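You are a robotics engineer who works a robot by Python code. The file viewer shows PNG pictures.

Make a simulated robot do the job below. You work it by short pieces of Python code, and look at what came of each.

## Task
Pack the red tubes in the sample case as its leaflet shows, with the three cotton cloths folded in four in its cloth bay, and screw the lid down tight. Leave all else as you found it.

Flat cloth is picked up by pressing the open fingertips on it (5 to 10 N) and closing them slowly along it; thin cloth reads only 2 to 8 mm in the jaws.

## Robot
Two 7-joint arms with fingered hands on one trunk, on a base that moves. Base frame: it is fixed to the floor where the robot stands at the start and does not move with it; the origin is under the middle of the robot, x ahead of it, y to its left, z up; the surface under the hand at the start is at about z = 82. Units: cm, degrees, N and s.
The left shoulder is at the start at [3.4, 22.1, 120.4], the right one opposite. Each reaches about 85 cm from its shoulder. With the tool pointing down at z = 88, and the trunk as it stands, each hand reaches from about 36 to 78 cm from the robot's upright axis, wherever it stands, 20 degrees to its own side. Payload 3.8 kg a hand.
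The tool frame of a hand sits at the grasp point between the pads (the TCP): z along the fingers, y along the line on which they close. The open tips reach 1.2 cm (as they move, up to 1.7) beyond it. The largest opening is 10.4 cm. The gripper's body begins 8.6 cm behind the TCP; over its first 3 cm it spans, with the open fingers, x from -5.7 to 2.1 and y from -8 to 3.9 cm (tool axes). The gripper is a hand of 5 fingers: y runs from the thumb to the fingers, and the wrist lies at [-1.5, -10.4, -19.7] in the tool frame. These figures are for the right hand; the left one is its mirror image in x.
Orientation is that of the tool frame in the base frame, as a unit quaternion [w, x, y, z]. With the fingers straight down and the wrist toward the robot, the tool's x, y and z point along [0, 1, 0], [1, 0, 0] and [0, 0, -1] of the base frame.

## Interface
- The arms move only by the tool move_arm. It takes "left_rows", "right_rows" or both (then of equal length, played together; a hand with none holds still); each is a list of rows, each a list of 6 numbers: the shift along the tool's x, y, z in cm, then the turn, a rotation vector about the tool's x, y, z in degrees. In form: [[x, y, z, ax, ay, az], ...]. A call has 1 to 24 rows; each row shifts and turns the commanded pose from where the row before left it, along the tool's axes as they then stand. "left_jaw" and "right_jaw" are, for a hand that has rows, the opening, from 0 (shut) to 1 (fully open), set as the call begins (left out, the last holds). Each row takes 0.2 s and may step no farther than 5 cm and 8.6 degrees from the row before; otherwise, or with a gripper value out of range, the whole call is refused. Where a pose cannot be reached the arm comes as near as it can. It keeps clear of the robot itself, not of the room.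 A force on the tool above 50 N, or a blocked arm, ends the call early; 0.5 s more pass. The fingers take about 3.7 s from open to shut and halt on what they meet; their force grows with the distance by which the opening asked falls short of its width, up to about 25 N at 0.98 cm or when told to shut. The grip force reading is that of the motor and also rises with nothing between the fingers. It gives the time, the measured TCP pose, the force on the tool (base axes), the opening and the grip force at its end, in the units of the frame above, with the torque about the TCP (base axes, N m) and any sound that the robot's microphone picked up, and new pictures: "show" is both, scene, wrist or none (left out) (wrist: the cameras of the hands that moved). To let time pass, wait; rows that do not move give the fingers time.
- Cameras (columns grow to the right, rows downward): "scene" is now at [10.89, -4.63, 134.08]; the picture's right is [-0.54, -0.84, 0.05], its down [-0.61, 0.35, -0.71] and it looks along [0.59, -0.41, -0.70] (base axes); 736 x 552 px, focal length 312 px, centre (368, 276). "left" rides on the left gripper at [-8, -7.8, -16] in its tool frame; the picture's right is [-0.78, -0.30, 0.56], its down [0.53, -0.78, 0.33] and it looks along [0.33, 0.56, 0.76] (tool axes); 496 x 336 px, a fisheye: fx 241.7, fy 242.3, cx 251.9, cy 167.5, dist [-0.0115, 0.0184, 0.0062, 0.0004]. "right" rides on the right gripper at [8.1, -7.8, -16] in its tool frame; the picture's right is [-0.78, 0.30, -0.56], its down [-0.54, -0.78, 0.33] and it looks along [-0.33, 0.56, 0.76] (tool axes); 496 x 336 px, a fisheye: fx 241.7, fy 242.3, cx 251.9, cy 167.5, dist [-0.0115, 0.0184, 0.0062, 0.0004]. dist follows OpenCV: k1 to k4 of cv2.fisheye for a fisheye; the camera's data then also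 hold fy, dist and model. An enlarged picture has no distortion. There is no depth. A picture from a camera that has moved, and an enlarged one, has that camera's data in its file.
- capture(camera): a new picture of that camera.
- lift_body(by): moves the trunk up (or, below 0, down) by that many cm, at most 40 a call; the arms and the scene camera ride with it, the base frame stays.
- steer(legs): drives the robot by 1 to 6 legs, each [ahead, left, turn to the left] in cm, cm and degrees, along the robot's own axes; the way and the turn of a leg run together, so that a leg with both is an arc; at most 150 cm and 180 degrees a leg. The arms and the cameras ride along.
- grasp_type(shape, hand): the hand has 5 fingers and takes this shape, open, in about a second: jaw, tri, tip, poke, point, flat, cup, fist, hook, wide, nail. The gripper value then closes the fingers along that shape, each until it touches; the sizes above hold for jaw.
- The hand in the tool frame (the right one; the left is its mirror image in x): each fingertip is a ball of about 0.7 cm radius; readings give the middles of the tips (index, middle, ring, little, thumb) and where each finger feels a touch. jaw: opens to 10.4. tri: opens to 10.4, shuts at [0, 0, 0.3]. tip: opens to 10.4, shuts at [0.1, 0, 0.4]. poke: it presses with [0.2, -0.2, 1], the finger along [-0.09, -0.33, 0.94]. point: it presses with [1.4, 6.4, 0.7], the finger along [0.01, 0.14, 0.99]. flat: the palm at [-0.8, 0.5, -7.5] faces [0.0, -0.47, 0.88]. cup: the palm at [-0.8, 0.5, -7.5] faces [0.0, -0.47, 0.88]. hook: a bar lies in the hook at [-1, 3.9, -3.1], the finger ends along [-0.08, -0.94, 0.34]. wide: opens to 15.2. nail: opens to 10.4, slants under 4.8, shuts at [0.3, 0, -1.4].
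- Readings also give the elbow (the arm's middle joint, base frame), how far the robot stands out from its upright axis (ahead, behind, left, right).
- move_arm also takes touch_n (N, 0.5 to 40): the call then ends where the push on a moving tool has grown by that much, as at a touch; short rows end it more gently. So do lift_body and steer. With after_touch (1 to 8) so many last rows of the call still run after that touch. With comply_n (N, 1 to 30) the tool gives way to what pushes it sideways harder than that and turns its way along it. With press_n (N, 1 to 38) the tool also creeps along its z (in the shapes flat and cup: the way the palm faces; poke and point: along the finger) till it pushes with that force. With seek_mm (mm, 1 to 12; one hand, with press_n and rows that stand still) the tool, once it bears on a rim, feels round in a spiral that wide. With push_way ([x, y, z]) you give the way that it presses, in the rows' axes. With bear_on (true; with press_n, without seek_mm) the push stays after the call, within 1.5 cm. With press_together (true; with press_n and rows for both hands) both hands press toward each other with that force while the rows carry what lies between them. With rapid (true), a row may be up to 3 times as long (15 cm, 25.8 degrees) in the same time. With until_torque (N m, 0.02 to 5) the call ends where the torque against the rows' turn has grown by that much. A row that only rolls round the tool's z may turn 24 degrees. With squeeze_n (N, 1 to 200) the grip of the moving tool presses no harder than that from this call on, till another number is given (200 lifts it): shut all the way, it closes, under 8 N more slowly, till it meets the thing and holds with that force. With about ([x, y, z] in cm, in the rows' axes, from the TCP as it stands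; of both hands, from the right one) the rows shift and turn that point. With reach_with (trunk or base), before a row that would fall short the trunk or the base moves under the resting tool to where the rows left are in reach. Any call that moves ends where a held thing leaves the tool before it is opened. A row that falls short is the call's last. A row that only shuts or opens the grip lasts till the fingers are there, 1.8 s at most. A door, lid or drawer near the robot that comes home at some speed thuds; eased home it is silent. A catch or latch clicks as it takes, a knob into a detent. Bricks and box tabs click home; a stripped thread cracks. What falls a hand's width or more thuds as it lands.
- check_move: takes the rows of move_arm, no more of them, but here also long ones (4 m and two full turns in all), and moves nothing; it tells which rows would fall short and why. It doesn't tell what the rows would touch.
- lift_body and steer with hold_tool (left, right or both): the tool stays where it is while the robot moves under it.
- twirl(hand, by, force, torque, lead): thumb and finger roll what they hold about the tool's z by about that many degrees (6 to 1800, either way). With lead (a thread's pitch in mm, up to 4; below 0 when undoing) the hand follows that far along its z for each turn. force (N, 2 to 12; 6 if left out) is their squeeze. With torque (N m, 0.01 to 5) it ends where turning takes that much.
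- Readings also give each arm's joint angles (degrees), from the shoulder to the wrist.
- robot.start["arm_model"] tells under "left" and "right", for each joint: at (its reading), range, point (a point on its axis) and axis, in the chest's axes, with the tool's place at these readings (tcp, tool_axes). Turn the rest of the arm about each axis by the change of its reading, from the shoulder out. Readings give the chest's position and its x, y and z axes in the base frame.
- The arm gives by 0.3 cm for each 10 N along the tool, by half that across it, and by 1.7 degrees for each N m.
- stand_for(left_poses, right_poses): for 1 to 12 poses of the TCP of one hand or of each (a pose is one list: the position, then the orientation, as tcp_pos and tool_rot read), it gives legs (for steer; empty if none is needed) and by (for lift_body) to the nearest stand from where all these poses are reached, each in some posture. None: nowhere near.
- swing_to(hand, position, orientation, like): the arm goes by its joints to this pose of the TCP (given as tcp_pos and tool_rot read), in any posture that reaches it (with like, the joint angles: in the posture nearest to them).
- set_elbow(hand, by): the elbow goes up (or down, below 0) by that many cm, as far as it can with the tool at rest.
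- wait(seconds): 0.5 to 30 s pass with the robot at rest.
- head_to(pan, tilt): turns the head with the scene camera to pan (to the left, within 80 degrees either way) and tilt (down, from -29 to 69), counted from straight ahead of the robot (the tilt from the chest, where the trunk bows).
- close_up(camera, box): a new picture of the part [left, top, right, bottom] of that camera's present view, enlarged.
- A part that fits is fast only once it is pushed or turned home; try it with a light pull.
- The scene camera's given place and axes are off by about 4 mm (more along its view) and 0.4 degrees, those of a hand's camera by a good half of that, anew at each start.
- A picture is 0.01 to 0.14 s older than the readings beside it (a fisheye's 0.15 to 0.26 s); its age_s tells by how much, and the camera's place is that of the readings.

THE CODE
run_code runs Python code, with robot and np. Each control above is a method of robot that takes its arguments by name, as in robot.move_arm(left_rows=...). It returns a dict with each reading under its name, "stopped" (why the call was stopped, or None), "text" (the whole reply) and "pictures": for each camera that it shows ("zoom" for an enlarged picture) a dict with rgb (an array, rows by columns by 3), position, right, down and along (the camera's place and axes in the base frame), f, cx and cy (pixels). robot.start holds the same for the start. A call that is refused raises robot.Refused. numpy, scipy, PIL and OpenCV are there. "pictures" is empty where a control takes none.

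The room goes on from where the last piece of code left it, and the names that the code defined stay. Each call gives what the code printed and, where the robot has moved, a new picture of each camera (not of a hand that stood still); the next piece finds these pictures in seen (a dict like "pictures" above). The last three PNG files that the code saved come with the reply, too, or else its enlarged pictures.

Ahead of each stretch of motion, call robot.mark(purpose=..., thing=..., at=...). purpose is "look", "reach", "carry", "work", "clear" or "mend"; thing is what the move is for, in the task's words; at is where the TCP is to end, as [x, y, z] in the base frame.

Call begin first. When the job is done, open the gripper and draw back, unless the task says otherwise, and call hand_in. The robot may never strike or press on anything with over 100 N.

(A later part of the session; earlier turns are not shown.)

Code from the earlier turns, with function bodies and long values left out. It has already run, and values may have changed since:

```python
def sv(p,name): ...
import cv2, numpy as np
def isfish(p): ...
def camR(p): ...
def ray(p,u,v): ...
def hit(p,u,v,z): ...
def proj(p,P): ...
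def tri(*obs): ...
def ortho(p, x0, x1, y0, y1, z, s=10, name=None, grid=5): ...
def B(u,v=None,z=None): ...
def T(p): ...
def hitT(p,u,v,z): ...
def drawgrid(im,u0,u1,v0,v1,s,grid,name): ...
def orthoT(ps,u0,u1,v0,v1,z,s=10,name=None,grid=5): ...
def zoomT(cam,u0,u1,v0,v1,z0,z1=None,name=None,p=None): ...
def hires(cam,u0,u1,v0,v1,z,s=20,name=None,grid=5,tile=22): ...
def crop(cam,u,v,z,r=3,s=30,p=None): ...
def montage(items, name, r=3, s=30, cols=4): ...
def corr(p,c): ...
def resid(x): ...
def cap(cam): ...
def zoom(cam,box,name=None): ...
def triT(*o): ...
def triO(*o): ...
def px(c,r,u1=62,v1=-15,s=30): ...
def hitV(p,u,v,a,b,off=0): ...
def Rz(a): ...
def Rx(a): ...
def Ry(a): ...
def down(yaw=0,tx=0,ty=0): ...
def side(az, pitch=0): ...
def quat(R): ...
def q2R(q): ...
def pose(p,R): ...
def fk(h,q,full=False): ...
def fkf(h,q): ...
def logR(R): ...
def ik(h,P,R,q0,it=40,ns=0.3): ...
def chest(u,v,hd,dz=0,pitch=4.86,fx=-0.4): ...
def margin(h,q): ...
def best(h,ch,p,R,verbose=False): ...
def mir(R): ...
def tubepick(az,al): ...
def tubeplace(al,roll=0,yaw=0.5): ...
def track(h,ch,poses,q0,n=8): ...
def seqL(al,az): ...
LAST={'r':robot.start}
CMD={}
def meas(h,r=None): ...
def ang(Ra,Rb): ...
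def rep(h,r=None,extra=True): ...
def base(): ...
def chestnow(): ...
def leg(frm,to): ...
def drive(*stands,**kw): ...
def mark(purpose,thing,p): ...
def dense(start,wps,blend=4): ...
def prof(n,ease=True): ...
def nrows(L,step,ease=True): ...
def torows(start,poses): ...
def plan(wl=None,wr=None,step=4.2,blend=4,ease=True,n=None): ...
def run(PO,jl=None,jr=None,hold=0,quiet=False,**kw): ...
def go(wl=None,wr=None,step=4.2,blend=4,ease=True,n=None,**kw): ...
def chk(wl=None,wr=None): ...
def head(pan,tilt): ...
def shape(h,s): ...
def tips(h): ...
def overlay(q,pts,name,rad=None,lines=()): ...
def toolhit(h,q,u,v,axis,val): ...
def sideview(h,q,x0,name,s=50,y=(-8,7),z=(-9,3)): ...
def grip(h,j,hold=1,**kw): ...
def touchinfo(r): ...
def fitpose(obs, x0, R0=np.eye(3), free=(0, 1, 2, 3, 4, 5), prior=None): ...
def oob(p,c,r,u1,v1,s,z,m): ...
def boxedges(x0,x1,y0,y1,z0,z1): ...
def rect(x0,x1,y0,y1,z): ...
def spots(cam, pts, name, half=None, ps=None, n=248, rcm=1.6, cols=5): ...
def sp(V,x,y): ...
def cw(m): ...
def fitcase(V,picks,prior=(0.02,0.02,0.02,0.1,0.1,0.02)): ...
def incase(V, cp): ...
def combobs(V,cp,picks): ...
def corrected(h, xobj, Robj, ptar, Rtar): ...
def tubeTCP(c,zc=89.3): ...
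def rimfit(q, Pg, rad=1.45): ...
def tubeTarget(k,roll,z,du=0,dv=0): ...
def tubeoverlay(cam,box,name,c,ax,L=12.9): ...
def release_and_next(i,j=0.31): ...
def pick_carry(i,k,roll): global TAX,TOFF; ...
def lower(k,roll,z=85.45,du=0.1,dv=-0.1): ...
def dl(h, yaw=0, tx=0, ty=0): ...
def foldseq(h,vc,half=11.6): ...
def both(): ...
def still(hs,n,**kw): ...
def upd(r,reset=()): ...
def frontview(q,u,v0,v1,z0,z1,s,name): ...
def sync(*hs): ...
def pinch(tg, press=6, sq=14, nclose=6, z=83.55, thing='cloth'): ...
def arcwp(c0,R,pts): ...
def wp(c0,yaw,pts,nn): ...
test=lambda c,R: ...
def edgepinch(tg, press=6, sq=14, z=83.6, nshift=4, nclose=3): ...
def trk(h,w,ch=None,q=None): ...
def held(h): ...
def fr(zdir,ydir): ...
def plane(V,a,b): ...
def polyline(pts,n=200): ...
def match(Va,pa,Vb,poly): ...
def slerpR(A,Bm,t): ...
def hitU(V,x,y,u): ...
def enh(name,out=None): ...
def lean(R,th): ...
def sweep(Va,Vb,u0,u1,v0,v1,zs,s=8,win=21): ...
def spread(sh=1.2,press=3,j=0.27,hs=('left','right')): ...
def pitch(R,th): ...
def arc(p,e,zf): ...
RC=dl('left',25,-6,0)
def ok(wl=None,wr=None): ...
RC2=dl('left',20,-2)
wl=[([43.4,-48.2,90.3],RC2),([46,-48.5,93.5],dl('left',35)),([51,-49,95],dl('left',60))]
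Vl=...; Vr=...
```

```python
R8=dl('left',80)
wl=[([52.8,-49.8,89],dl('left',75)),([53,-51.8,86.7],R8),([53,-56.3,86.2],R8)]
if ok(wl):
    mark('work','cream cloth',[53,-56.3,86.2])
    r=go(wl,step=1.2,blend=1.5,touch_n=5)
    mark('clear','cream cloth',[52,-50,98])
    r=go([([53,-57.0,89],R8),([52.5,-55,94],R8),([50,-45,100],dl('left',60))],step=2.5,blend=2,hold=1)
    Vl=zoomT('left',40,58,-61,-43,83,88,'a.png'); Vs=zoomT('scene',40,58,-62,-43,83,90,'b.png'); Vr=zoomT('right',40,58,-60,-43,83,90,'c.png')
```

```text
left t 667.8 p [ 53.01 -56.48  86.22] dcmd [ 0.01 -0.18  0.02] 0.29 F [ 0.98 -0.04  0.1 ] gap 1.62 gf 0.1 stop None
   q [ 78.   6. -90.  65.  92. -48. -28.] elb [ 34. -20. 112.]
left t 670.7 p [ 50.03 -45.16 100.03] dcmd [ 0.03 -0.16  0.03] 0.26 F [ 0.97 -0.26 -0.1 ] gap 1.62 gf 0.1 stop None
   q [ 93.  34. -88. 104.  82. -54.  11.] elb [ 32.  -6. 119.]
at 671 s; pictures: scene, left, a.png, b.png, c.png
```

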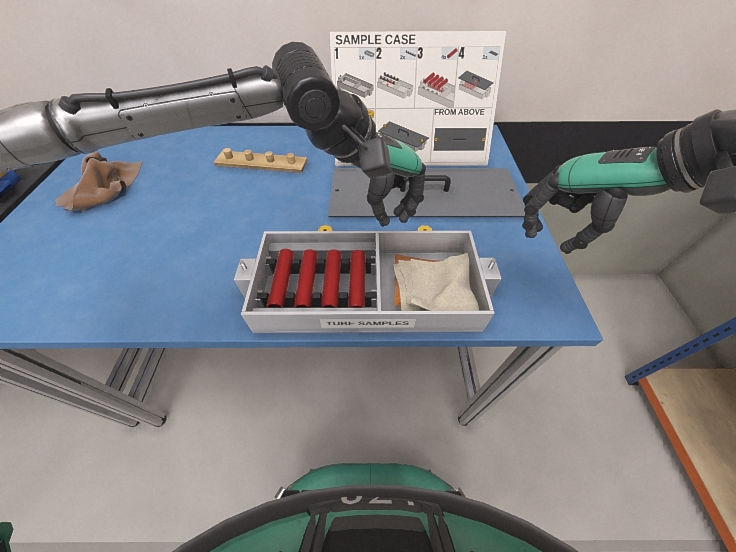

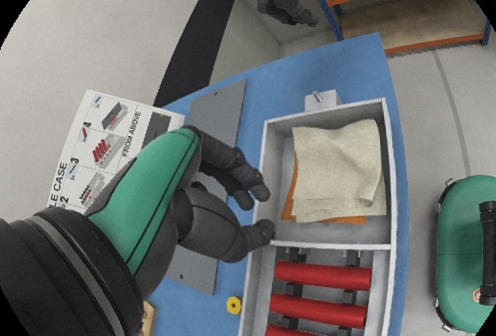

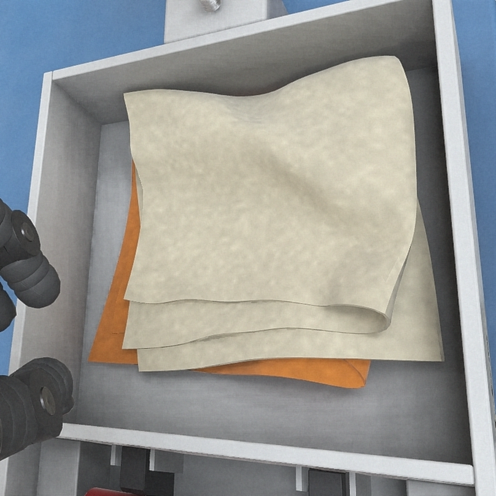

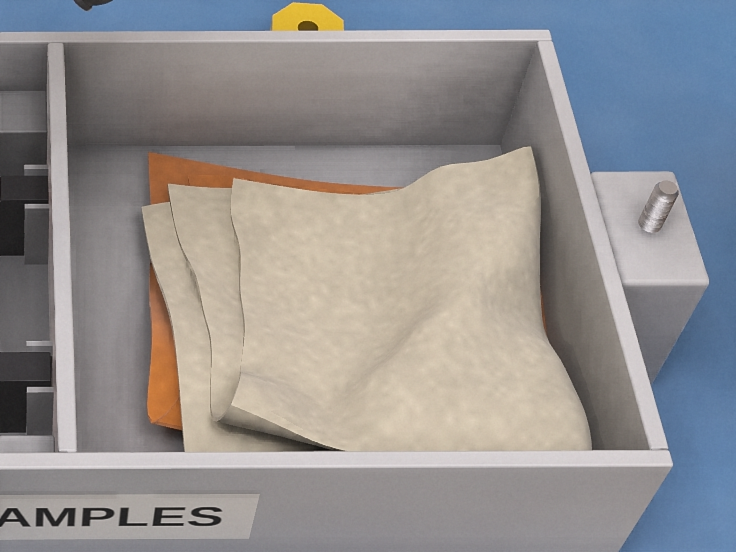

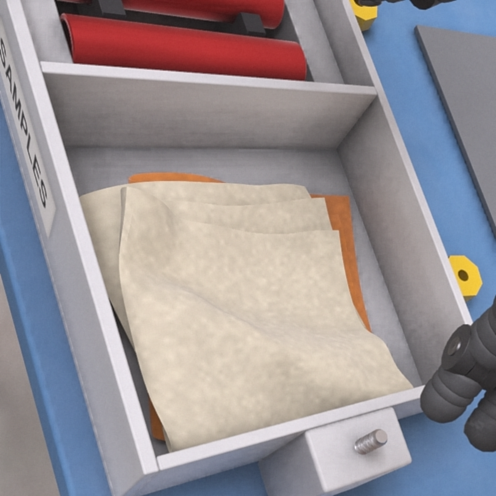

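```python
Va=zoomT('scene',69,97,19,40,82,89,'a.png')
mark('reach','brown cloth',[59.5,11.5,100])
r=drive((11.5,15,0))
Vb=zoomT('scene',69,97,19,40,82,89,'b.png')
rep('left');rep('right')
```

```text
base [12.18 14.32 -0.4 ] stop None
left t 674.1 p [ 59.25  10.29 100.01] dcmd [0. 0. 0.] 0.0 F [ 0.8  -0.65  0.6 ] gap 1.62 gf 0.1 stop None
   q [ 92.  34. -88. 103.  82. -54.  11.] elb [ 42.  50. 120.]
right t 674.1 p [ 52.9  -10.52 102.  ] dcmd [0. 0. 0.] 0.0 F [-0.24 -0.2   0.4 ] gap 3.05 gf 0.1 stop None
   q [ 33.  84. -24. 127.  93. -60.  -6.] elb [ 19. -37. 118.]
at 674 s; pictures: scene, right, left, a.png, b.png
```

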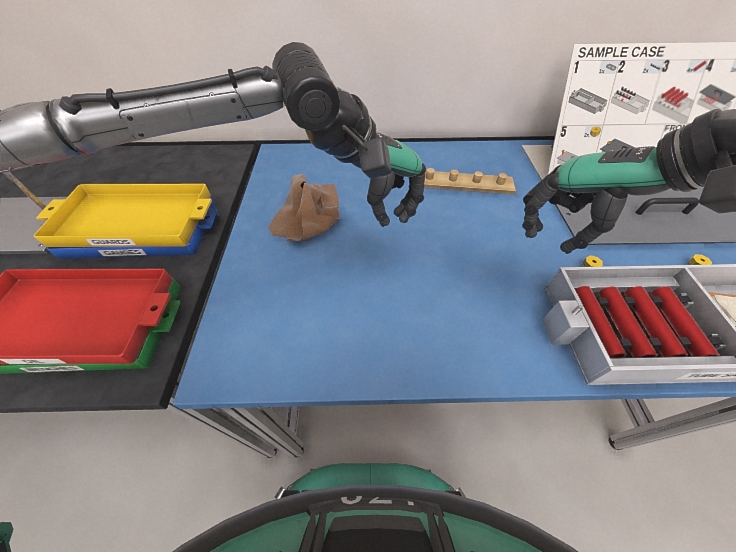

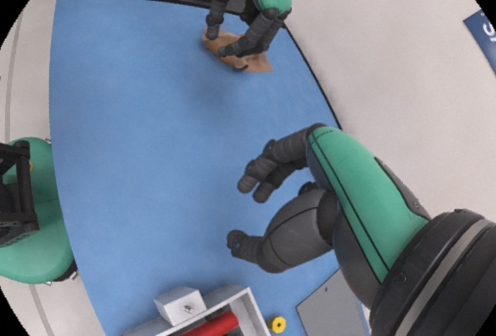

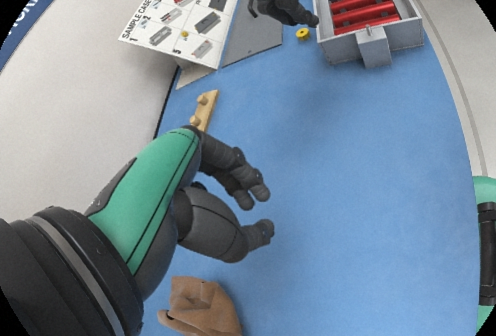

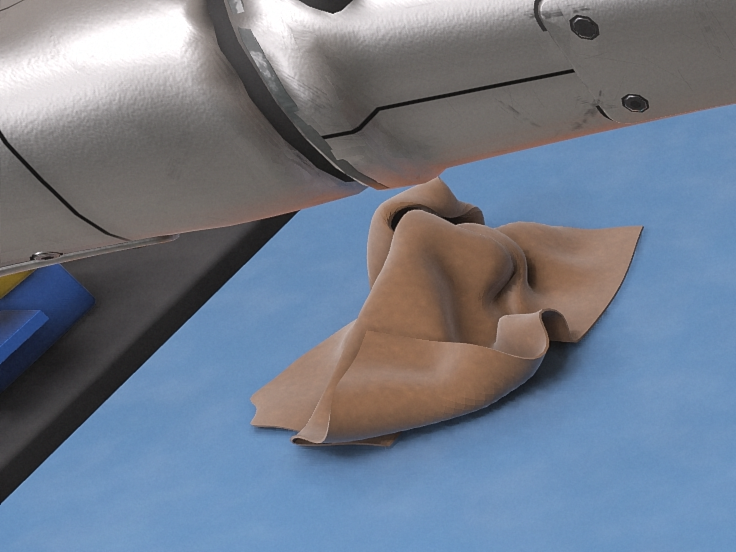

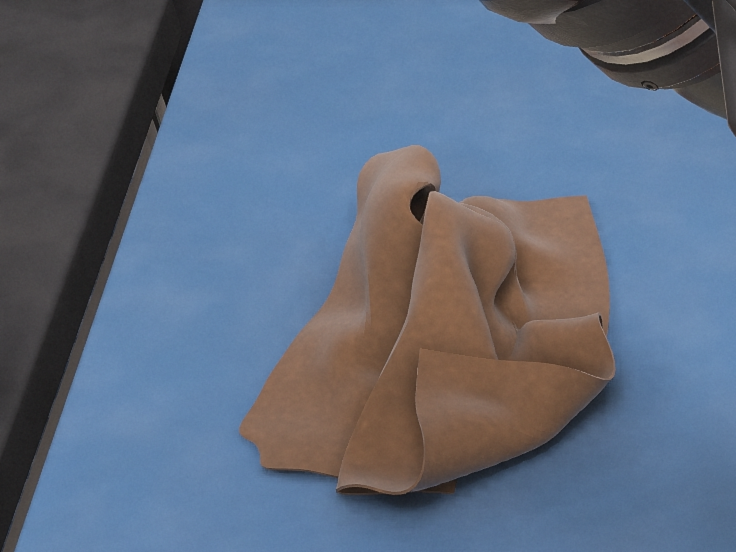

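```python
Vl=zoom('left',[145,260,255,336],'a.png')
for n,a,b in [('C',(365,331),(419,349)),('A',(643,226),(588,196)),('B1',(250,399),(240,432)),('B2',(250,425),(263,468)),('D',(393,446),(455,490)),('fold',(292,439),(337,490)),('curl',(541,311),(600,314)),('peak',(415,209),(431,192))]:
    P,r_=triT((Va,*a),(Vb,*b)); print(n,P.round(1),r_.round(2))
Vb2=zoomT('scene',70,84,22,38,82,86,'b.png')
Vr=zoom('right',[195,20,280,80],'c.png')
```

```text
C [76.8 28.6 85.5] [0.05 0.05]
A [92.2 22.5 81.9] [0.04 0.04]
B1 [75.5 36.9 81.9] [0.05 0.05]
B2 [73.3 35.5 81.9] [0.07 0.07]
D [72.  27.1 81.8] [0. 0.]
fold [71.7 32.  82.3] [0.12 0.12]
curl [79.8 21.  84.7] [0.02 0.02]
peak [84.7 28.6 87.7] [0.08 0.08]
at 674 s; pictures: a.png, b.png, c.png
```

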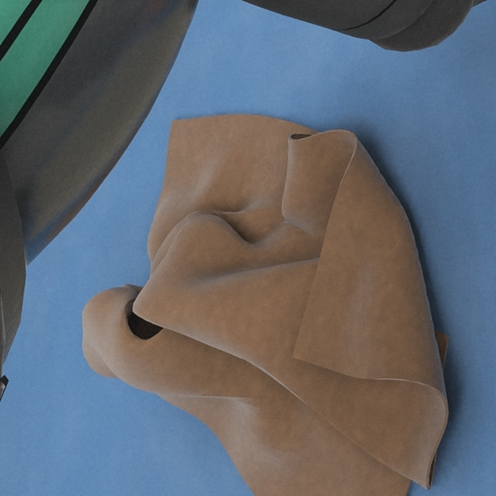

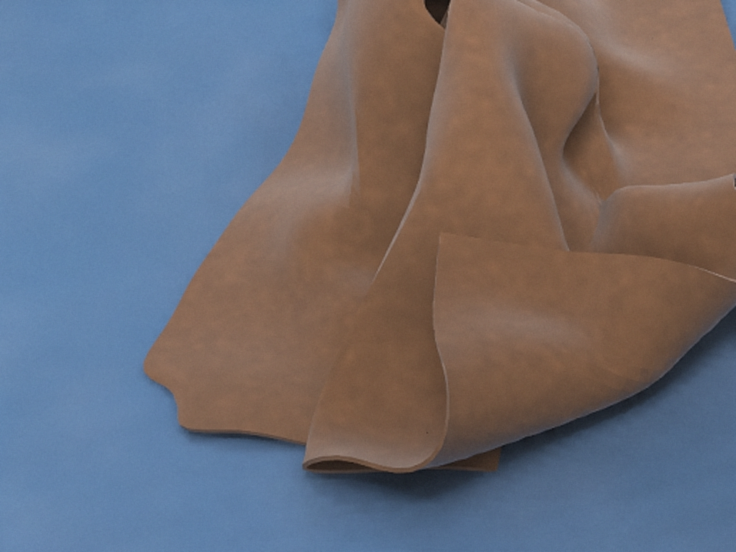

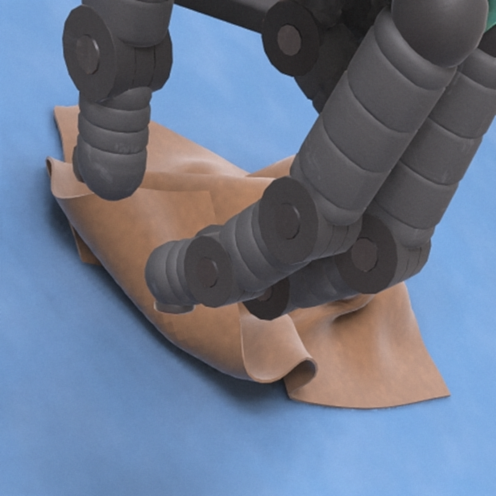

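```python
print('C',triT((Vb2,440,233),(Vl,294,357)), triT((Vb2,440,233),(Vr,210,191)))
Lc=[(135,312),(200,340),(250,362),(290,390),(340,425),(390,465),(428,488)]
for q in [(420,190),(400,235),(375,283),(345,350),(320,410)]: print('left crest',q,match(Vb2,q,Vl,Lc))
Rc=[(205,292),(240,275),(280,265),(318,260)]
for q in [(530,130),(550,190),(565,245)]: print('right crest',q,match(Vb2,q,Vl,Rc))
Ec=[(294,357),(308,305),(320,260),(335,200),(352,160),(356,140)]
for q in [(480,238),(520,245),(570,250),(640,255),(700,268)]: print('far edge',q,match(Vb2,q,Vl,Ec))
Ec2=[(294,357),(340,372),(390,380),(425,383),(443,395)]
for q in [(437,280),(436,335),(446,385),(443,440)]: print('left edge',q,match(Vb2,q,Vl,Ec2))
Ea=[(365,331),(355,352),(335,385),(329,415),(326,438)]
for q in [(437,280),(436,335),(446,385),(443,440)]: print('left edge a',q,match(Vb2,q,Va,Ea))
La=[(400,220),(385,270),(360,315),(340,355),(320,400),(297,435)]
for q in [(420,190),(400,235),(375,283),(345,350),(320,410)]: print('left crest a',q,match(Vb2,q,Va,La))
```

```text
C (array([75.81, 28.23, 86.2 ]), array([0.1, 0.1])) (array([76.53, 28.46, 85.72]), array([0.04, 0.04]))
left crest (420, 190) (array([77.5, 29. , 86.3]), np.float64(0.01))
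left crest (400, 235) (array([76.7, 29.6, 85.5]), np.float64(0.01))
left crest (375, 283) (array([76.4, 30.5, 84. ]), np.float64(0.0))
left crest (345, 350) (array([75. , 31.3, 83. ]), np.float64(0.01))
left crest (320, 410) (array([73.1, 31.7, 82.7]), np.float64(0.0))
right crest (530, 130) (array([79.4, 26.3, 86.7]), np.float64(0.0))
right crest (550, 190) (array([78.4, 25.8, 85.5]), np.float64(0.0))
right crest (565, 245) (array([77.1, 25.4, 84.7]), np.float64(0.0))
far edge (480, 238) (array([74.9, 27.1, 86.9]), np.float64(0.01))
far edge (520, 245) (array([75.1, 26.1, 86.5]), np.float64(0.0))
far edge (570, 250) (array([74.9, 24.8, 86.5]), np.float64(0.01))
far edge (640, 255) (array([74.5, 23. , 86.7]), np.float64(0.0))
far edge (700, 268) (array([74.4, 21.5, 86.3]), np.float64(0.01))
left edge (437, 280) (array([75.1, 28.4, 85.4]), np.float64(0.0))
left edge (436, 335) (array([73.4, 28.3, 85. ]), np.float64(0.0))
left edge (446, 385) (array([71.2, 27.7, 85.5]), np.float64(0.0))
left edge (443, 440) (array([70.4, 27.9, 84.3]), np.float64(0.0))
left edge a (437, 280) (array([75.2, 28.5, 85.2]), np.float64(0.01))
left edge a (436, 335) (array([73.3, 28.3, 85.1]), np.float64(0.0))
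left edge a (446, 385) (array([71.7, 27.9, 84.9]), np.float64(0.01))
left edge a (443, 440) (array([70.5, 27.9, 84.2]), np.float64(0.0))
left crest a (420, 190) (array([77.9, 29.1, 85.9]), np.float64(0.01))
left crest a (400, 235) (array([77. , 29.6, 85.2]), np.float64(0.01))
left crest a (375, 283) (array([76. , 30.3, 84.4]), np.float64(0.01))
left crest a (345, 350) (array([74.6, 31.1, 83.3]), np.float64(0.01))
left crest a (320, 410) (array([73.2, 31.7, 82.6]), np.float64(0.01))
at 674 s; pictures: none, as the robot has not moved
```

```python
RC=dl('left',78,-14,0)
p0=np.array([74.7,27.55,85.1])
wl=[([69,22,97],dl('left',70,-7)),(p0+[0,0.2,6],RC),(p0+[0,0.1,3],RC)]
print(ok(wl+[(p0,RC)]))
try: trk('left',wl+[(p0,RC)],chestnow(),np.array(LAST['r']['left_joint angles']))
except Exception as e: print(e)
```

```text
True
left [69 22 97] margin 42.1 err 0.0 elbow z 113.1 [ 74.  40. -69.  82.  99. -58. -38.]
left [74.7 27.8 91.1] margin 43.2 err 0.0 elbow z 109.3 [ 67.  27. -50.  47. 103. -72. -74.]
left [74.7 27.6 88.1] margin 40.4 err 0.0 elbow z 107.7 [ 63.  23. -43.  42.  96. -73. -78.]
left [74.7 27.6 85.1] margin 34.0 err 0.0 elbow z 107.0 [ 62.  19. -38.  36.  92. -73. -83.]
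at 674 s; pictures: scene
```

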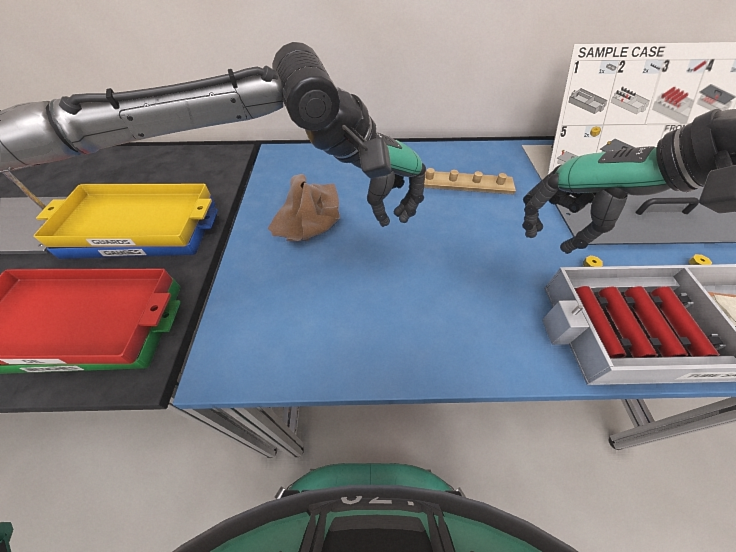

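```python
RC=pitch(dl('left',78,-14,0),-8)
wl=[([69,22,97],pitch(dl('left',70,-7),-4)),(p0+[-0.5,0.2,6],RC),(p0+[-0.2,0.1,3],RC)]
wr=[([52,-4,102],dl('right',45))]
trk('left',wl+[(p0,RC)])
if ok(wl,wr):
    mark('reach','brown cloth',p0)
    r=go(wl,None,step=3.0,hold=1,jl=0.25)
    print(tips('left').round(2))
    Vl=zoomT('left',70,80,23,33,84,89,'a.png'); Vs=zoomT('scene',70,80,22,34,83,89,'b.png'); Vr=zoomT('right',69,80,22,34,83,89,'c.png')
```

```text
left [69 22 97] margin 41.7 err 0.0 elbow z 113.1 [ 74.  42. -69.  86.  97. -54. -37.]
left [74.2 27.8 91.1] margin 51.1 err 0.0 elbow z 107.8 [ 61.  33. -50.  60. 103. -64. -75.]
left [74.5 27.6 88.1] margin 48.7 err 0.0 elbow z 105.7 [ 57.  28. -41.  55.  96. -66. -79.]
left [74.7 27.6 85.1] margin 46.5 err 0.0 elbow z 104.6 [ 55.  24. -37.  50.  92. -67. -84.]
left t 676.8 p [74.6  27.73 88.05] dcmd [ 0.1   0.08 -0.05] 0.33 F [ 0.48 -0.13  0.1 ] gap 2.83 gf 0.1 stop None
   q [ 68.  34. -69.  55. 120. -57. -83.] elb [ 39.  50. 110.]
[[74.26 25.54 88.12]
 [75.84 25.94 88.34]
 [75.84 30.28 93.48]
 [76.77 30.83 94.19]
 [74.32 29.67 87.26]]
at 677 s; pictures: scene, left, a.png, b.png, c.png
```

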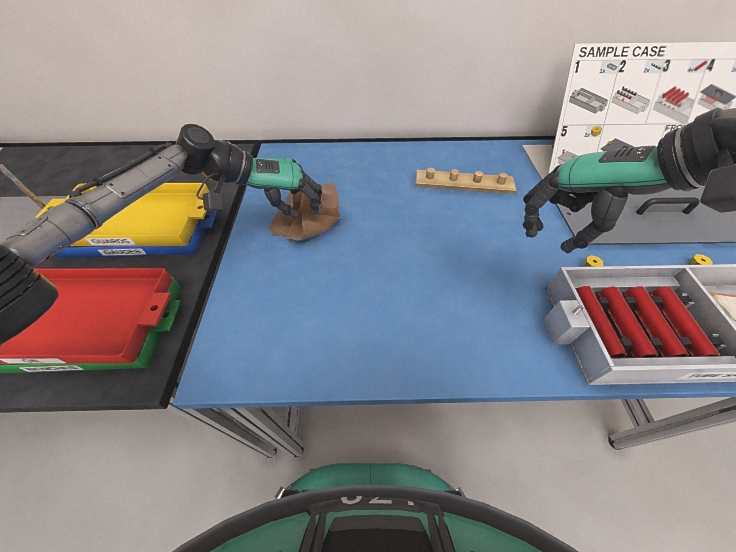

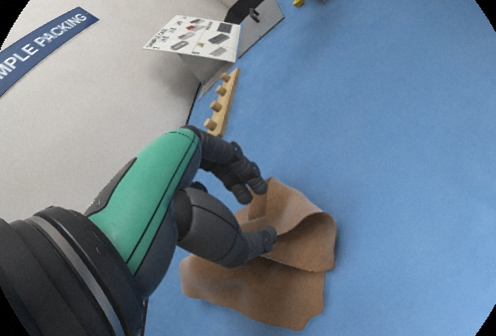

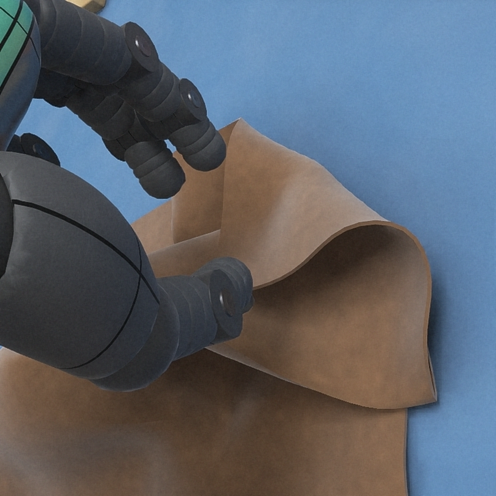

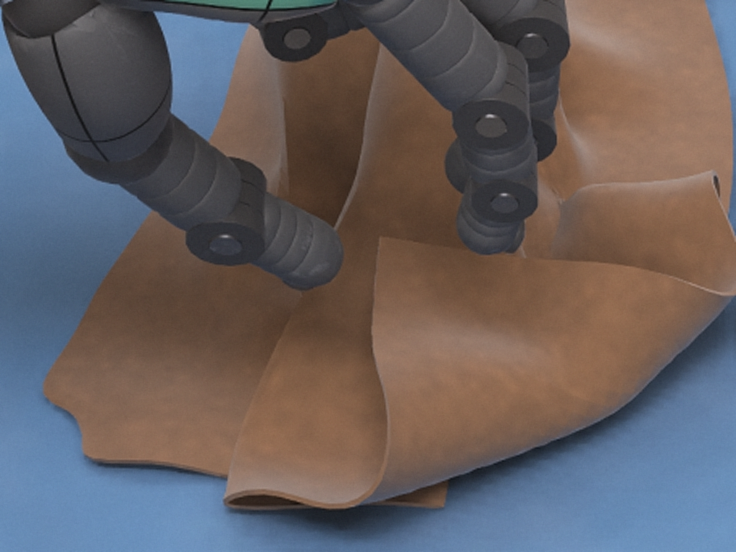

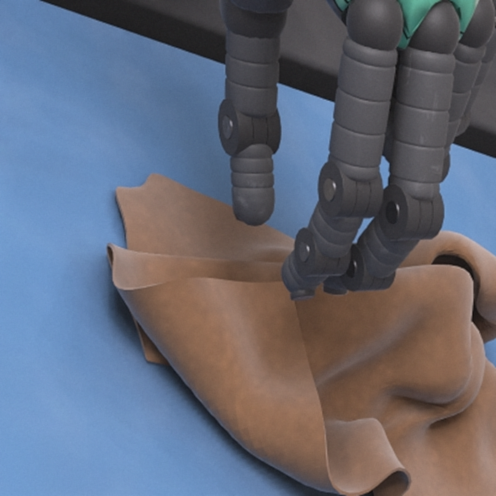

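```python
Es=[(379,238),(375,290),(373,345),(385,400),(386,450),(370,492)]
for q in [(257,287),(285,277),(315,255),(345,231),(385,222),(420,245)]: print(q,match(Vl,q,Vs,Es))
print(triT((Vs,312,257),(Vl,228,280),(Vr,254,205)),tips('left')[4])
Ls=[(345,210),(300,305),(265,370),(240,440),(224,498)]
for q in [(230,358),(280,378),(330,397),(380,408),(436,402)]: print('lower',q,match(Vl,q,Vs,Ls))
```

```text
(257, 287) (array([75.2, 28.6, 84.6]), np.float64(0.0))
(285, 277) (array([74.2, 28.5, 84.4]), np.float64(0.0))
(315, 255) (array([73. , 28.2, 84.5]), np.float64(0.0))
(345, 231) (array([71.7, 28. , 84.7]), np.float64(0.0))
(385, 222) (array([70.6, 28. , 84.3]), np.float64(0.01))
(420, 245) (array([70.3, 28.4, 83.5]), np.float64(0.22))
(array([74.08, 29.55, 87.42]), array([0.2 , 0.13, 0.22])) [74.32 29.67 87.26]
lower (230, 358) (array([76.9, 30.3, 84.1]), np.float64(0.0))
lower (280, 378) (array([75.6, 31.1, 83.4]), np.float64(0.0))
lower (330, 397) (array([74.4, 31.7, 82.6]), np.float64(0.01))
lower (380, 408) (array([73.1, 32.1, 81.9]), np.float64(0.0))
lower (436, 402) (array([71.5, 32.2, 82.1]), np.float64(0.21))
at 677 s; pictures: none, as the robot has not moved
```

```python
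RC=pitch(dl('left',78,-21,0),-7)
p0=np.array([74.45,27.95,84.6]); y=np.array([0.2,-0.98,0])
wl=[(p0+[0,0,1.5],RC),(p0,RC)]
if ok(wl):
    r=go(wl,step=1.2,blend=1,quiet=True,touch_n=4)
    PO={'left':[(p0+y*1.5*min(1,(k+1)/4),RC) for k in range(7)]}
    r=run(PO,jl=0,squeeze_n=12)
    print(held('left'))
    Vl=zoomT('left',70,80,23,33,83,88,'a.png'); Vs=zoomT('scene',70,80,22,34,83,89,'b.png'); Vr=zoomT('right',69,80,22,34,83,89,'c.png')
```

```text
left t 680.9 p [74.89 26.5  84.59] dcmd [ 0.14  0.02 -0.01] 0.22 F [ 0.67 -0.06  0.2 ] gap 0.0 gf 11.7 stop None
   q [ 64.  28. -65.  43. 128. -59. -95.] elb [ 40.  47. 108.]
1.27
at 681 s; pictures: scene, left, a.png, b.png, c.png
```

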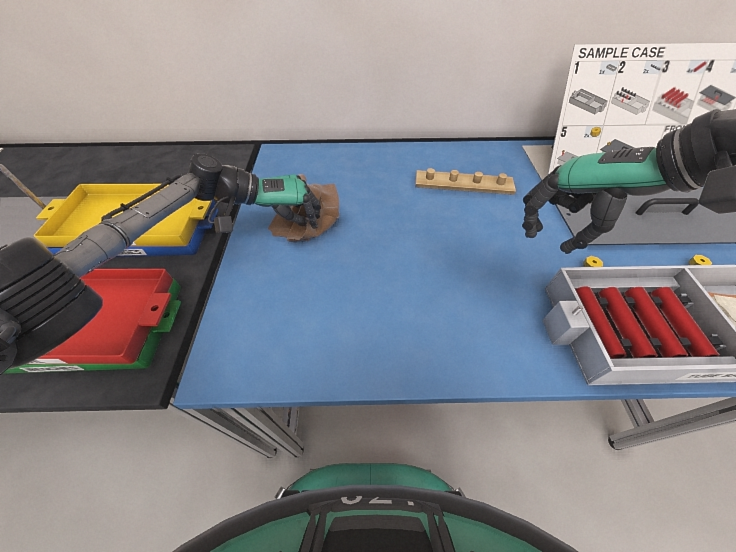

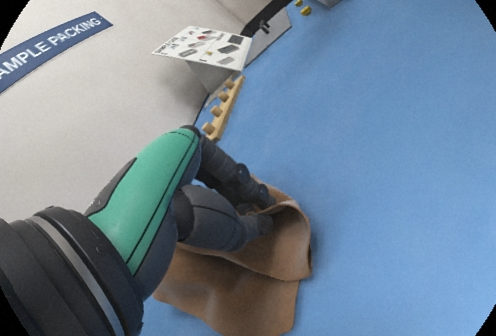

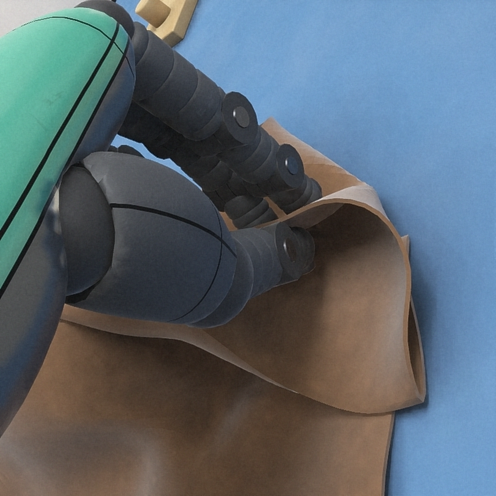

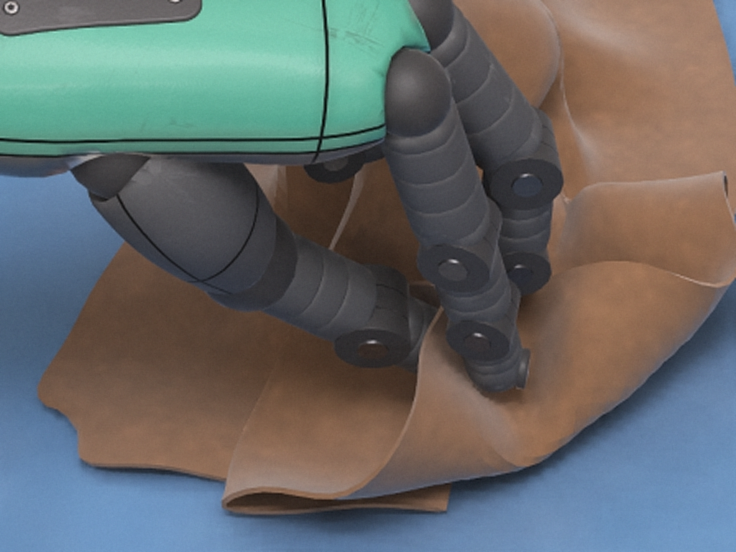

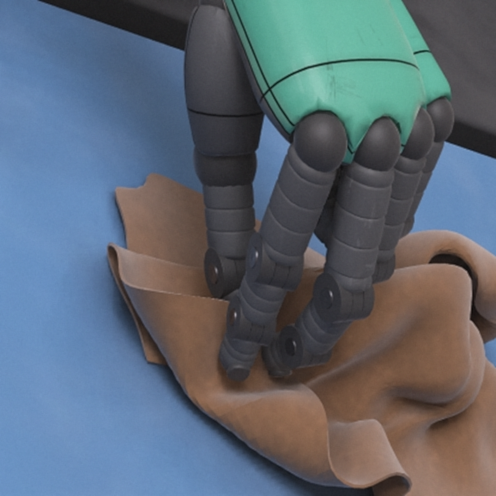

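```python
RH=dl('left',30,-20)
wl=[([74.5,26.5,91],RC),([71,24,103],pitch(dl('left',60,-18),-4)),([64,20,116],RH)]
trk('left',wl)
if ok(wl):
    mark('carry','brown cloth',[64,20,116])
    r=go(wl,step=2.6,hold=3)
    print(held('left'))
    Vs=zoomT('scene',56,76,8,32,82,118,'a.png'); Vr=zoomT('right',56,80,10,32,82,118,'b.png')
```

```text
left [74.5 26.5 91. ] margin 42.5 err 0.0 elbow z 106.0 [ 57.  28. -41.  56. 103. -67. -80.]
left [ 71  24 103] margin 50.0 err 0.0 elbow z 105.6 [ 56.  40. -39.  91.  84. -59. -31.]
left [ 64  20 116] margin 25.7 err 0.0 elbow z 107.9 [ 72.  43. -46. 118.  55. -75.  33.]
left t 685.3 p [ 64.07  20.09 116.02] dcmd [0.07 0.09 0.02] 0.3 F [ 0.91  0.15 -0.2 ] gap 0.0 gf 12.1 stop None
   q [103.  54. -80. 118.  65. -57.  44.] elb [ 35.  58. 123.]
0.96
at 686 s; pictures: scene, left, a.png, b.png
```

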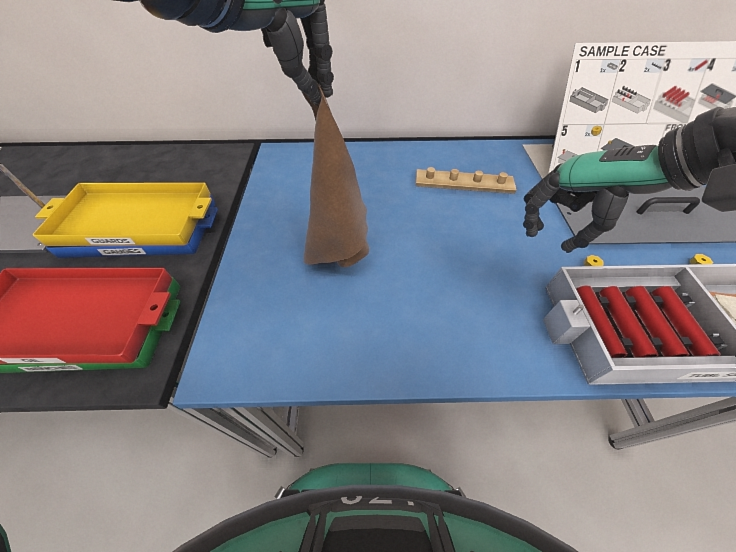

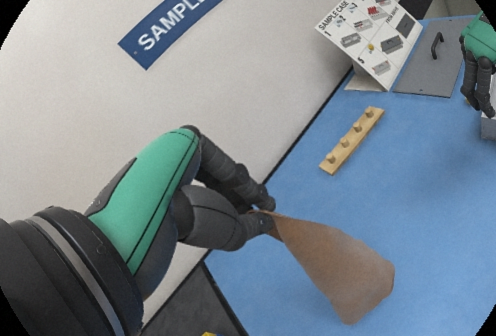

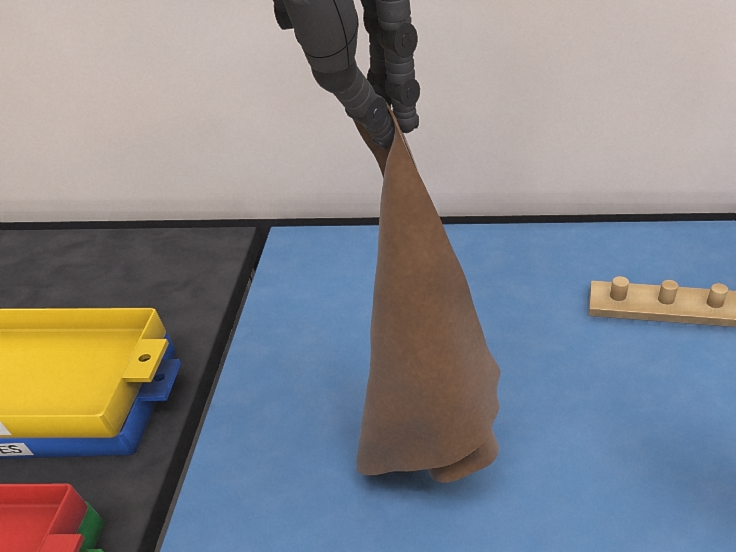

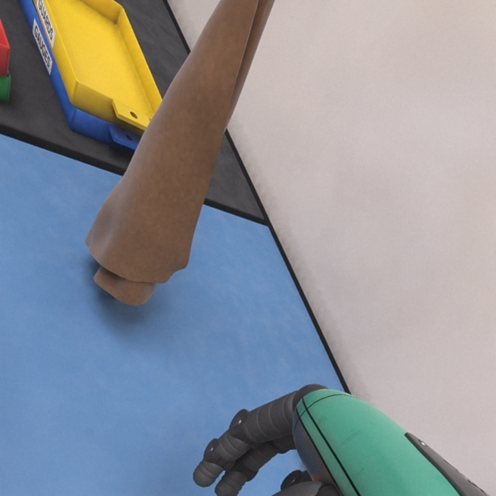

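```python
RH=dl('left',112,-12)
wl=[([62,21,118.5],dl('left',70,-16)),([60,21,118.5],RH)]
trk('left',wl)
if ok(wl):
    mark('work','brown cloth',[60,21,118.5])
    r=go(wl,step=2.6,hold=4)
    print(held('left'))
    Vs=zoomT('scene',54,68,10,30,82,120,'a.png'); Vr=zoomT('right',52,70,12,30,82,110,'b.png'); Vl=zoomT('left',52,70,12,30,82,110,'c.png')
```

```text
left [ 62.   21.  118.5] margin 27.1 err 0.0 elbow z 120.3 [ 91.  50. -62.  99. 109. -65. -20.]
left [ 60.   21.  118.5] margin 16.3 err 0.0 elbow z 118.9 [ 91.  31. -55.  73. 123. -99. -58.]
left t 694.0 p [ 60.05  21.06 118.42] dcmd [ 0.05  0.06 -0.08] 0.18 F [ 0.8  -0.11  0.5 ] gap 0.0 gf 12.3 stop None
   q [ 97.  34. -66.  73. 130. -94. -61.] elb [ 41.  50. 122.]
0.97
at 694 s; pictures: scene, left, a.png, b.png, c.png
```

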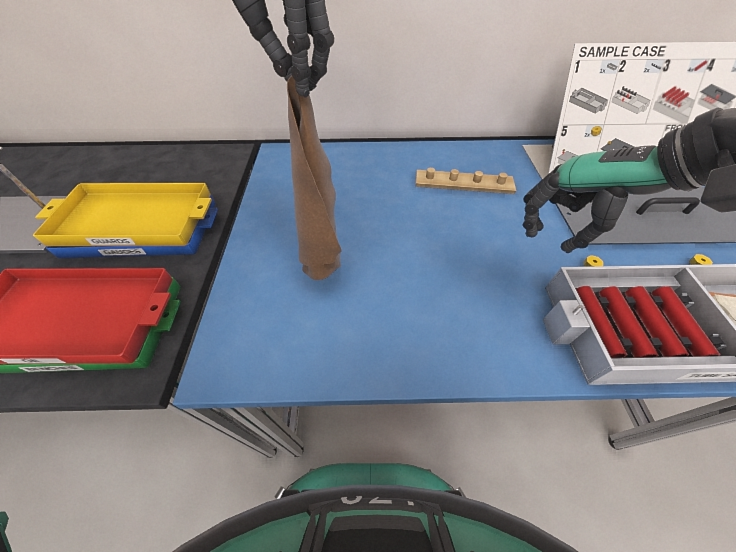

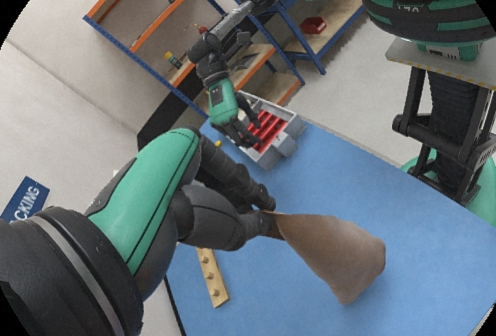

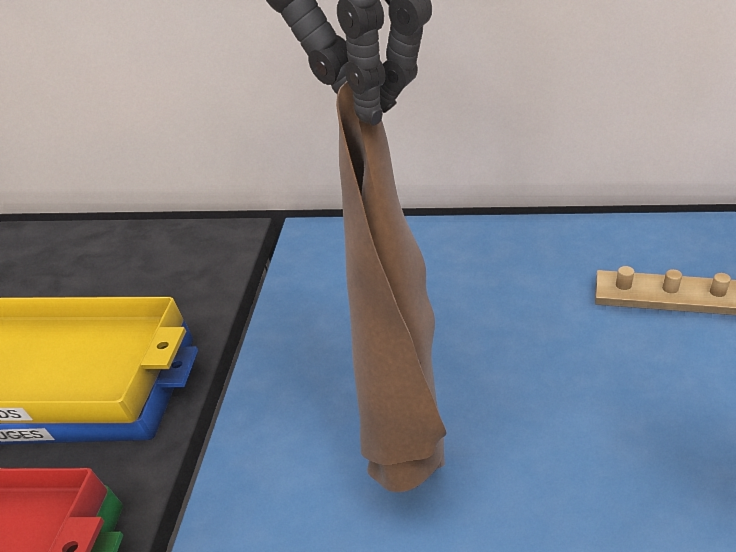

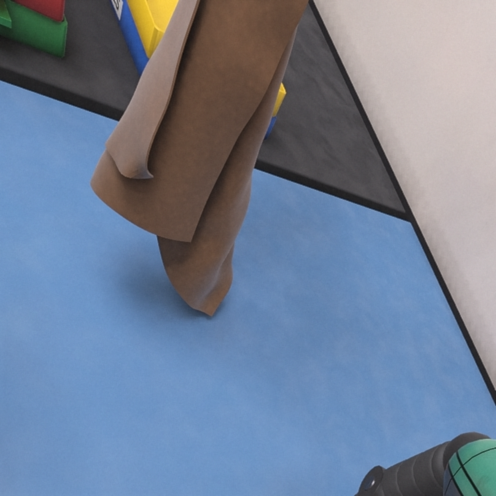

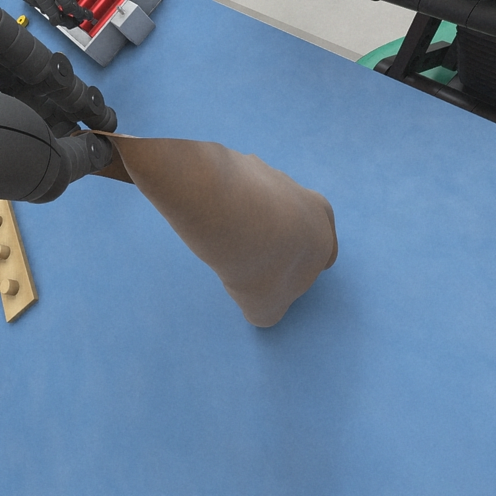

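```python
print(triT((Vs,446,433),(Vr,153,177)))
Ed=[(340,95),(345,140),(362,200),(378,260),(405,320),(425,375),(446,433)]
for q in [(198,5),(185,50),(172,95),(155,135),(149,165)]: print(q,match(Vr,q,Vs,Ed))
P=triT((Vs,446,433),(Vr,153,177))[0]
Vs2=zoomT('scene',P[0]-3,P[0]+3,P[1]-3,P[1]+7,P[2]-5,P[2]+7,'a.png'); Vr2=zoomT('right',P[0]-5,P[0]+7,P[1]-2,P[1]+3,P[2]-5,P[2]+7,'b.png')
pc=T(Vr['position']); d=hitT(Vr,191,241,85)-pc; d/=np.linalg.norm(d)
for s in range(36,52,2): X=pc+d*s; print(s,X.round(1),np.linalg.norm(X-meas('left')[0]).round(1),proj(Vs,B(X[None]))[0].round())
```

```text
(array([55.15, 18.19, 96.86]), array([0.02, 0.02]))
(198, 5) (array([ 55.8,  19.8, 105.2]), np.float64(0.02))
(185, 50) (array([ 55.6,  19.4, 103.4]), np.float64(0.01))
(172, 95) (array([ 55.3,  19. , 101.3]), np.float64(0.02))
(155, 135) (array([54.8, 18.5, 99.2]), np.float64(0.02))
(149, 165) (array([54.8, 18.2, 97.6]), np.float64(0.03))
36 [56.7 14.4 96.2] 23.5 [496. 423.]
38 [57.5 15.8 95. ] 24.2 [479. 426.]
40 [58.4 17.1 93.8] 25.0 [463. 429.]
42 [59.2 18.5 92.6] 26.0 [448. 431.]
44 [60.  19.9 91.4] 27.1 [433. 433.]
46 [60.8 21.2 90.2] 28.3 [420. 435.]
48 [61.7 22.6 88.9] 29.6 [407. 437.]
50 [62.5 24.  87.7] 30.9 [395. 439.]
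at 694 s; pictures: a.png, b.png
```

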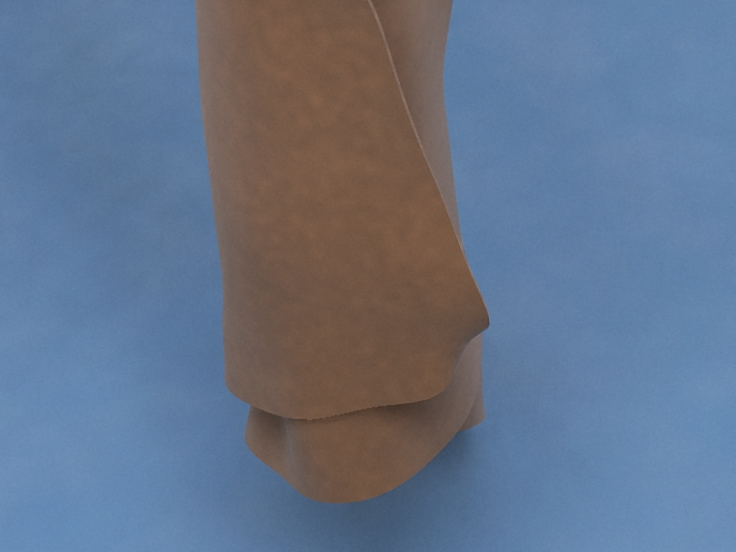

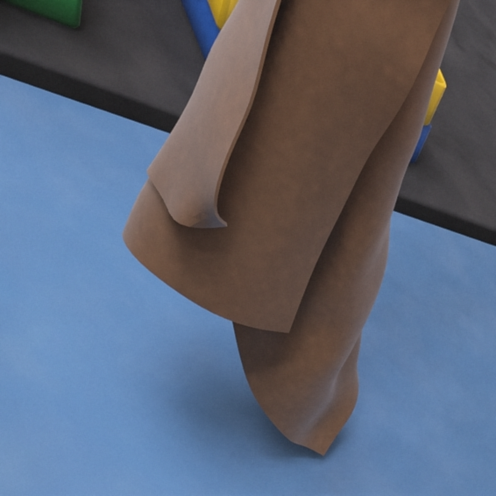

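```python
Vs3=zoomT('scene',54,57,17,21,94,99,'a.png'); Vr3=zoomT('right',53,58,17,20,94.5,99.5,'b.png')
Es=[(489,322),(470,340),(455,372),(440,398),(380,408),(310,418),(260,405),(226,385)]
for q in [(227,225),(205,226),(185,224),(168,205),(150,178)]: print(q,match(Vr2,q,Vs2,Es))
Es2=[(247,440),(285,475),(320,501),(370,497),(420,470),(460,432),(484,390)]
for q in [(123,236),(160,280),(235,320),(290,332)]: print(q,match(Vr2,q,Vs2,Es2))
print(triT((Vr2,325,455),(Vs2,484,425)))
```

```text
(227, 225) (array([55.1, 18.2, 96.9]), np.float64(0.05))
(205, 226) (array([57.7, 25.6, 91. ]), np.float64(0.0))
(185, 224) (array([56.2, 24. , 92.1]), np.float64(0.0))
(168, 205) (array([55. , 23.2, 93.3]), np.float64(0.0))
(150, 178) (array([54. , 22.8, 94.5]), np.float64(0.0))
(123, 236) (array([53.2, 22.3, 92.1]), np.float64(0.0))
(160, 280) (array([54.1, 20.2, 92.2]), np.float64(0.0))
(235, 320) (array([56.8, 18.7, 92.3]), np.float64(0.06))
(290, 332) (array([58.8, 19. , 91.4]), np.float64(1.02))
(array([64.24, 19.82, 82.72]), array([0.88, 0.88]))
at 694 s; pictures: a.png, b.png
```

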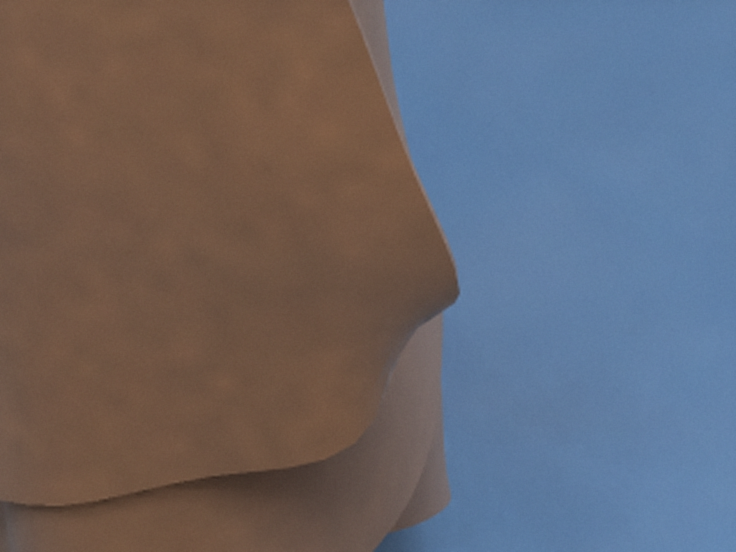

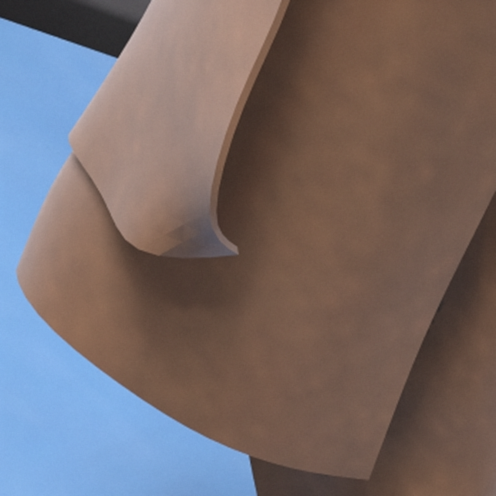

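```python
RD=fr((-0.1,0.94,-0.32),(0.99,0.12,0))
pD=np.array([53.8,20.4,98.5])
wr=[([53,2,103],slerpR(CMD['right'][1],RD,0.6)),(pD-5.5*RD[:,2],RD)]
trk('right',wr+[(pD,RD)])
print(ok(None,wr+[(pD,RD)]))
```

```text
right [ 53   2 103] margin 17.7 err 0.0 elbow z 111.5 [ 25.  72. -24. 126.  99. -43.  24.]
right [ 54.4  15.2 100.3] margin 17.5 err 0.0 elbow z 100.1 [ 20.  46. -36. 124.  66. -28.  59.]
right [53.8 20.4 98.5] margin 20.4 err 0.0 elbow z 96.7 [ 19.  35. -39. 121.  52. -31.  64.]
True
at 694 s; pictures: scene
```

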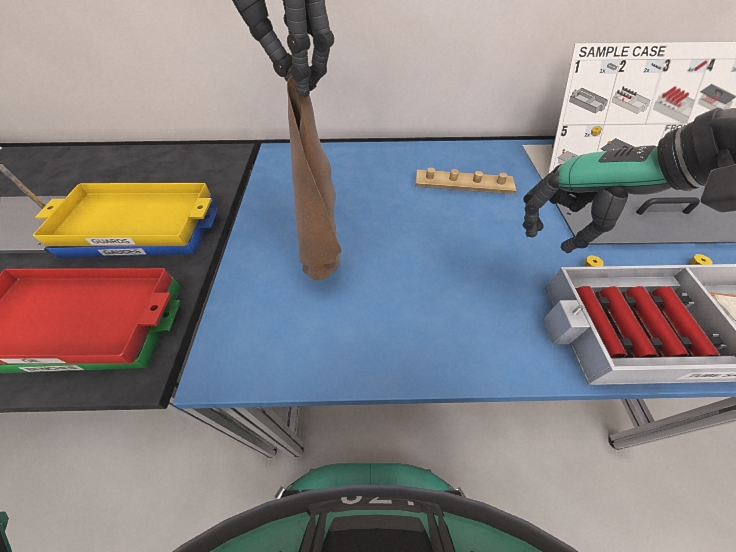

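```python
mark('reach','brown cloth',pD)
r=go(None,wr,step=3.6,hold=2,jr=0.3)
print(tips('right').round(2))
Vs=zoomT('scene',51,59,12,24,93,103,'a.png'); Vr=zoomT('right',51,60,14,23,92,103,'b.png')
```

```text
right t 697.5 p [ 54.31  15.38 100.25] dcmd [-0.04  0.16 -0.01] 0.24 F [-0.04 -3.14  1.4 ] gap 3.08 gf 0.1 stop None
   q [ 22.  48. -38. 124.  65. -27.  61.] elb [ 23. -28. 101.]
[[ 56.33  16.29 100.95]
 [ 56.51  15.76  99.34]
 [ 54.27   9.26  99.63]
 [ 54.15   8.31  98.86]
 [ 52.    15.5  100.1 ]]
at 698 s; pictures: scene, right, a.png, b.png
```

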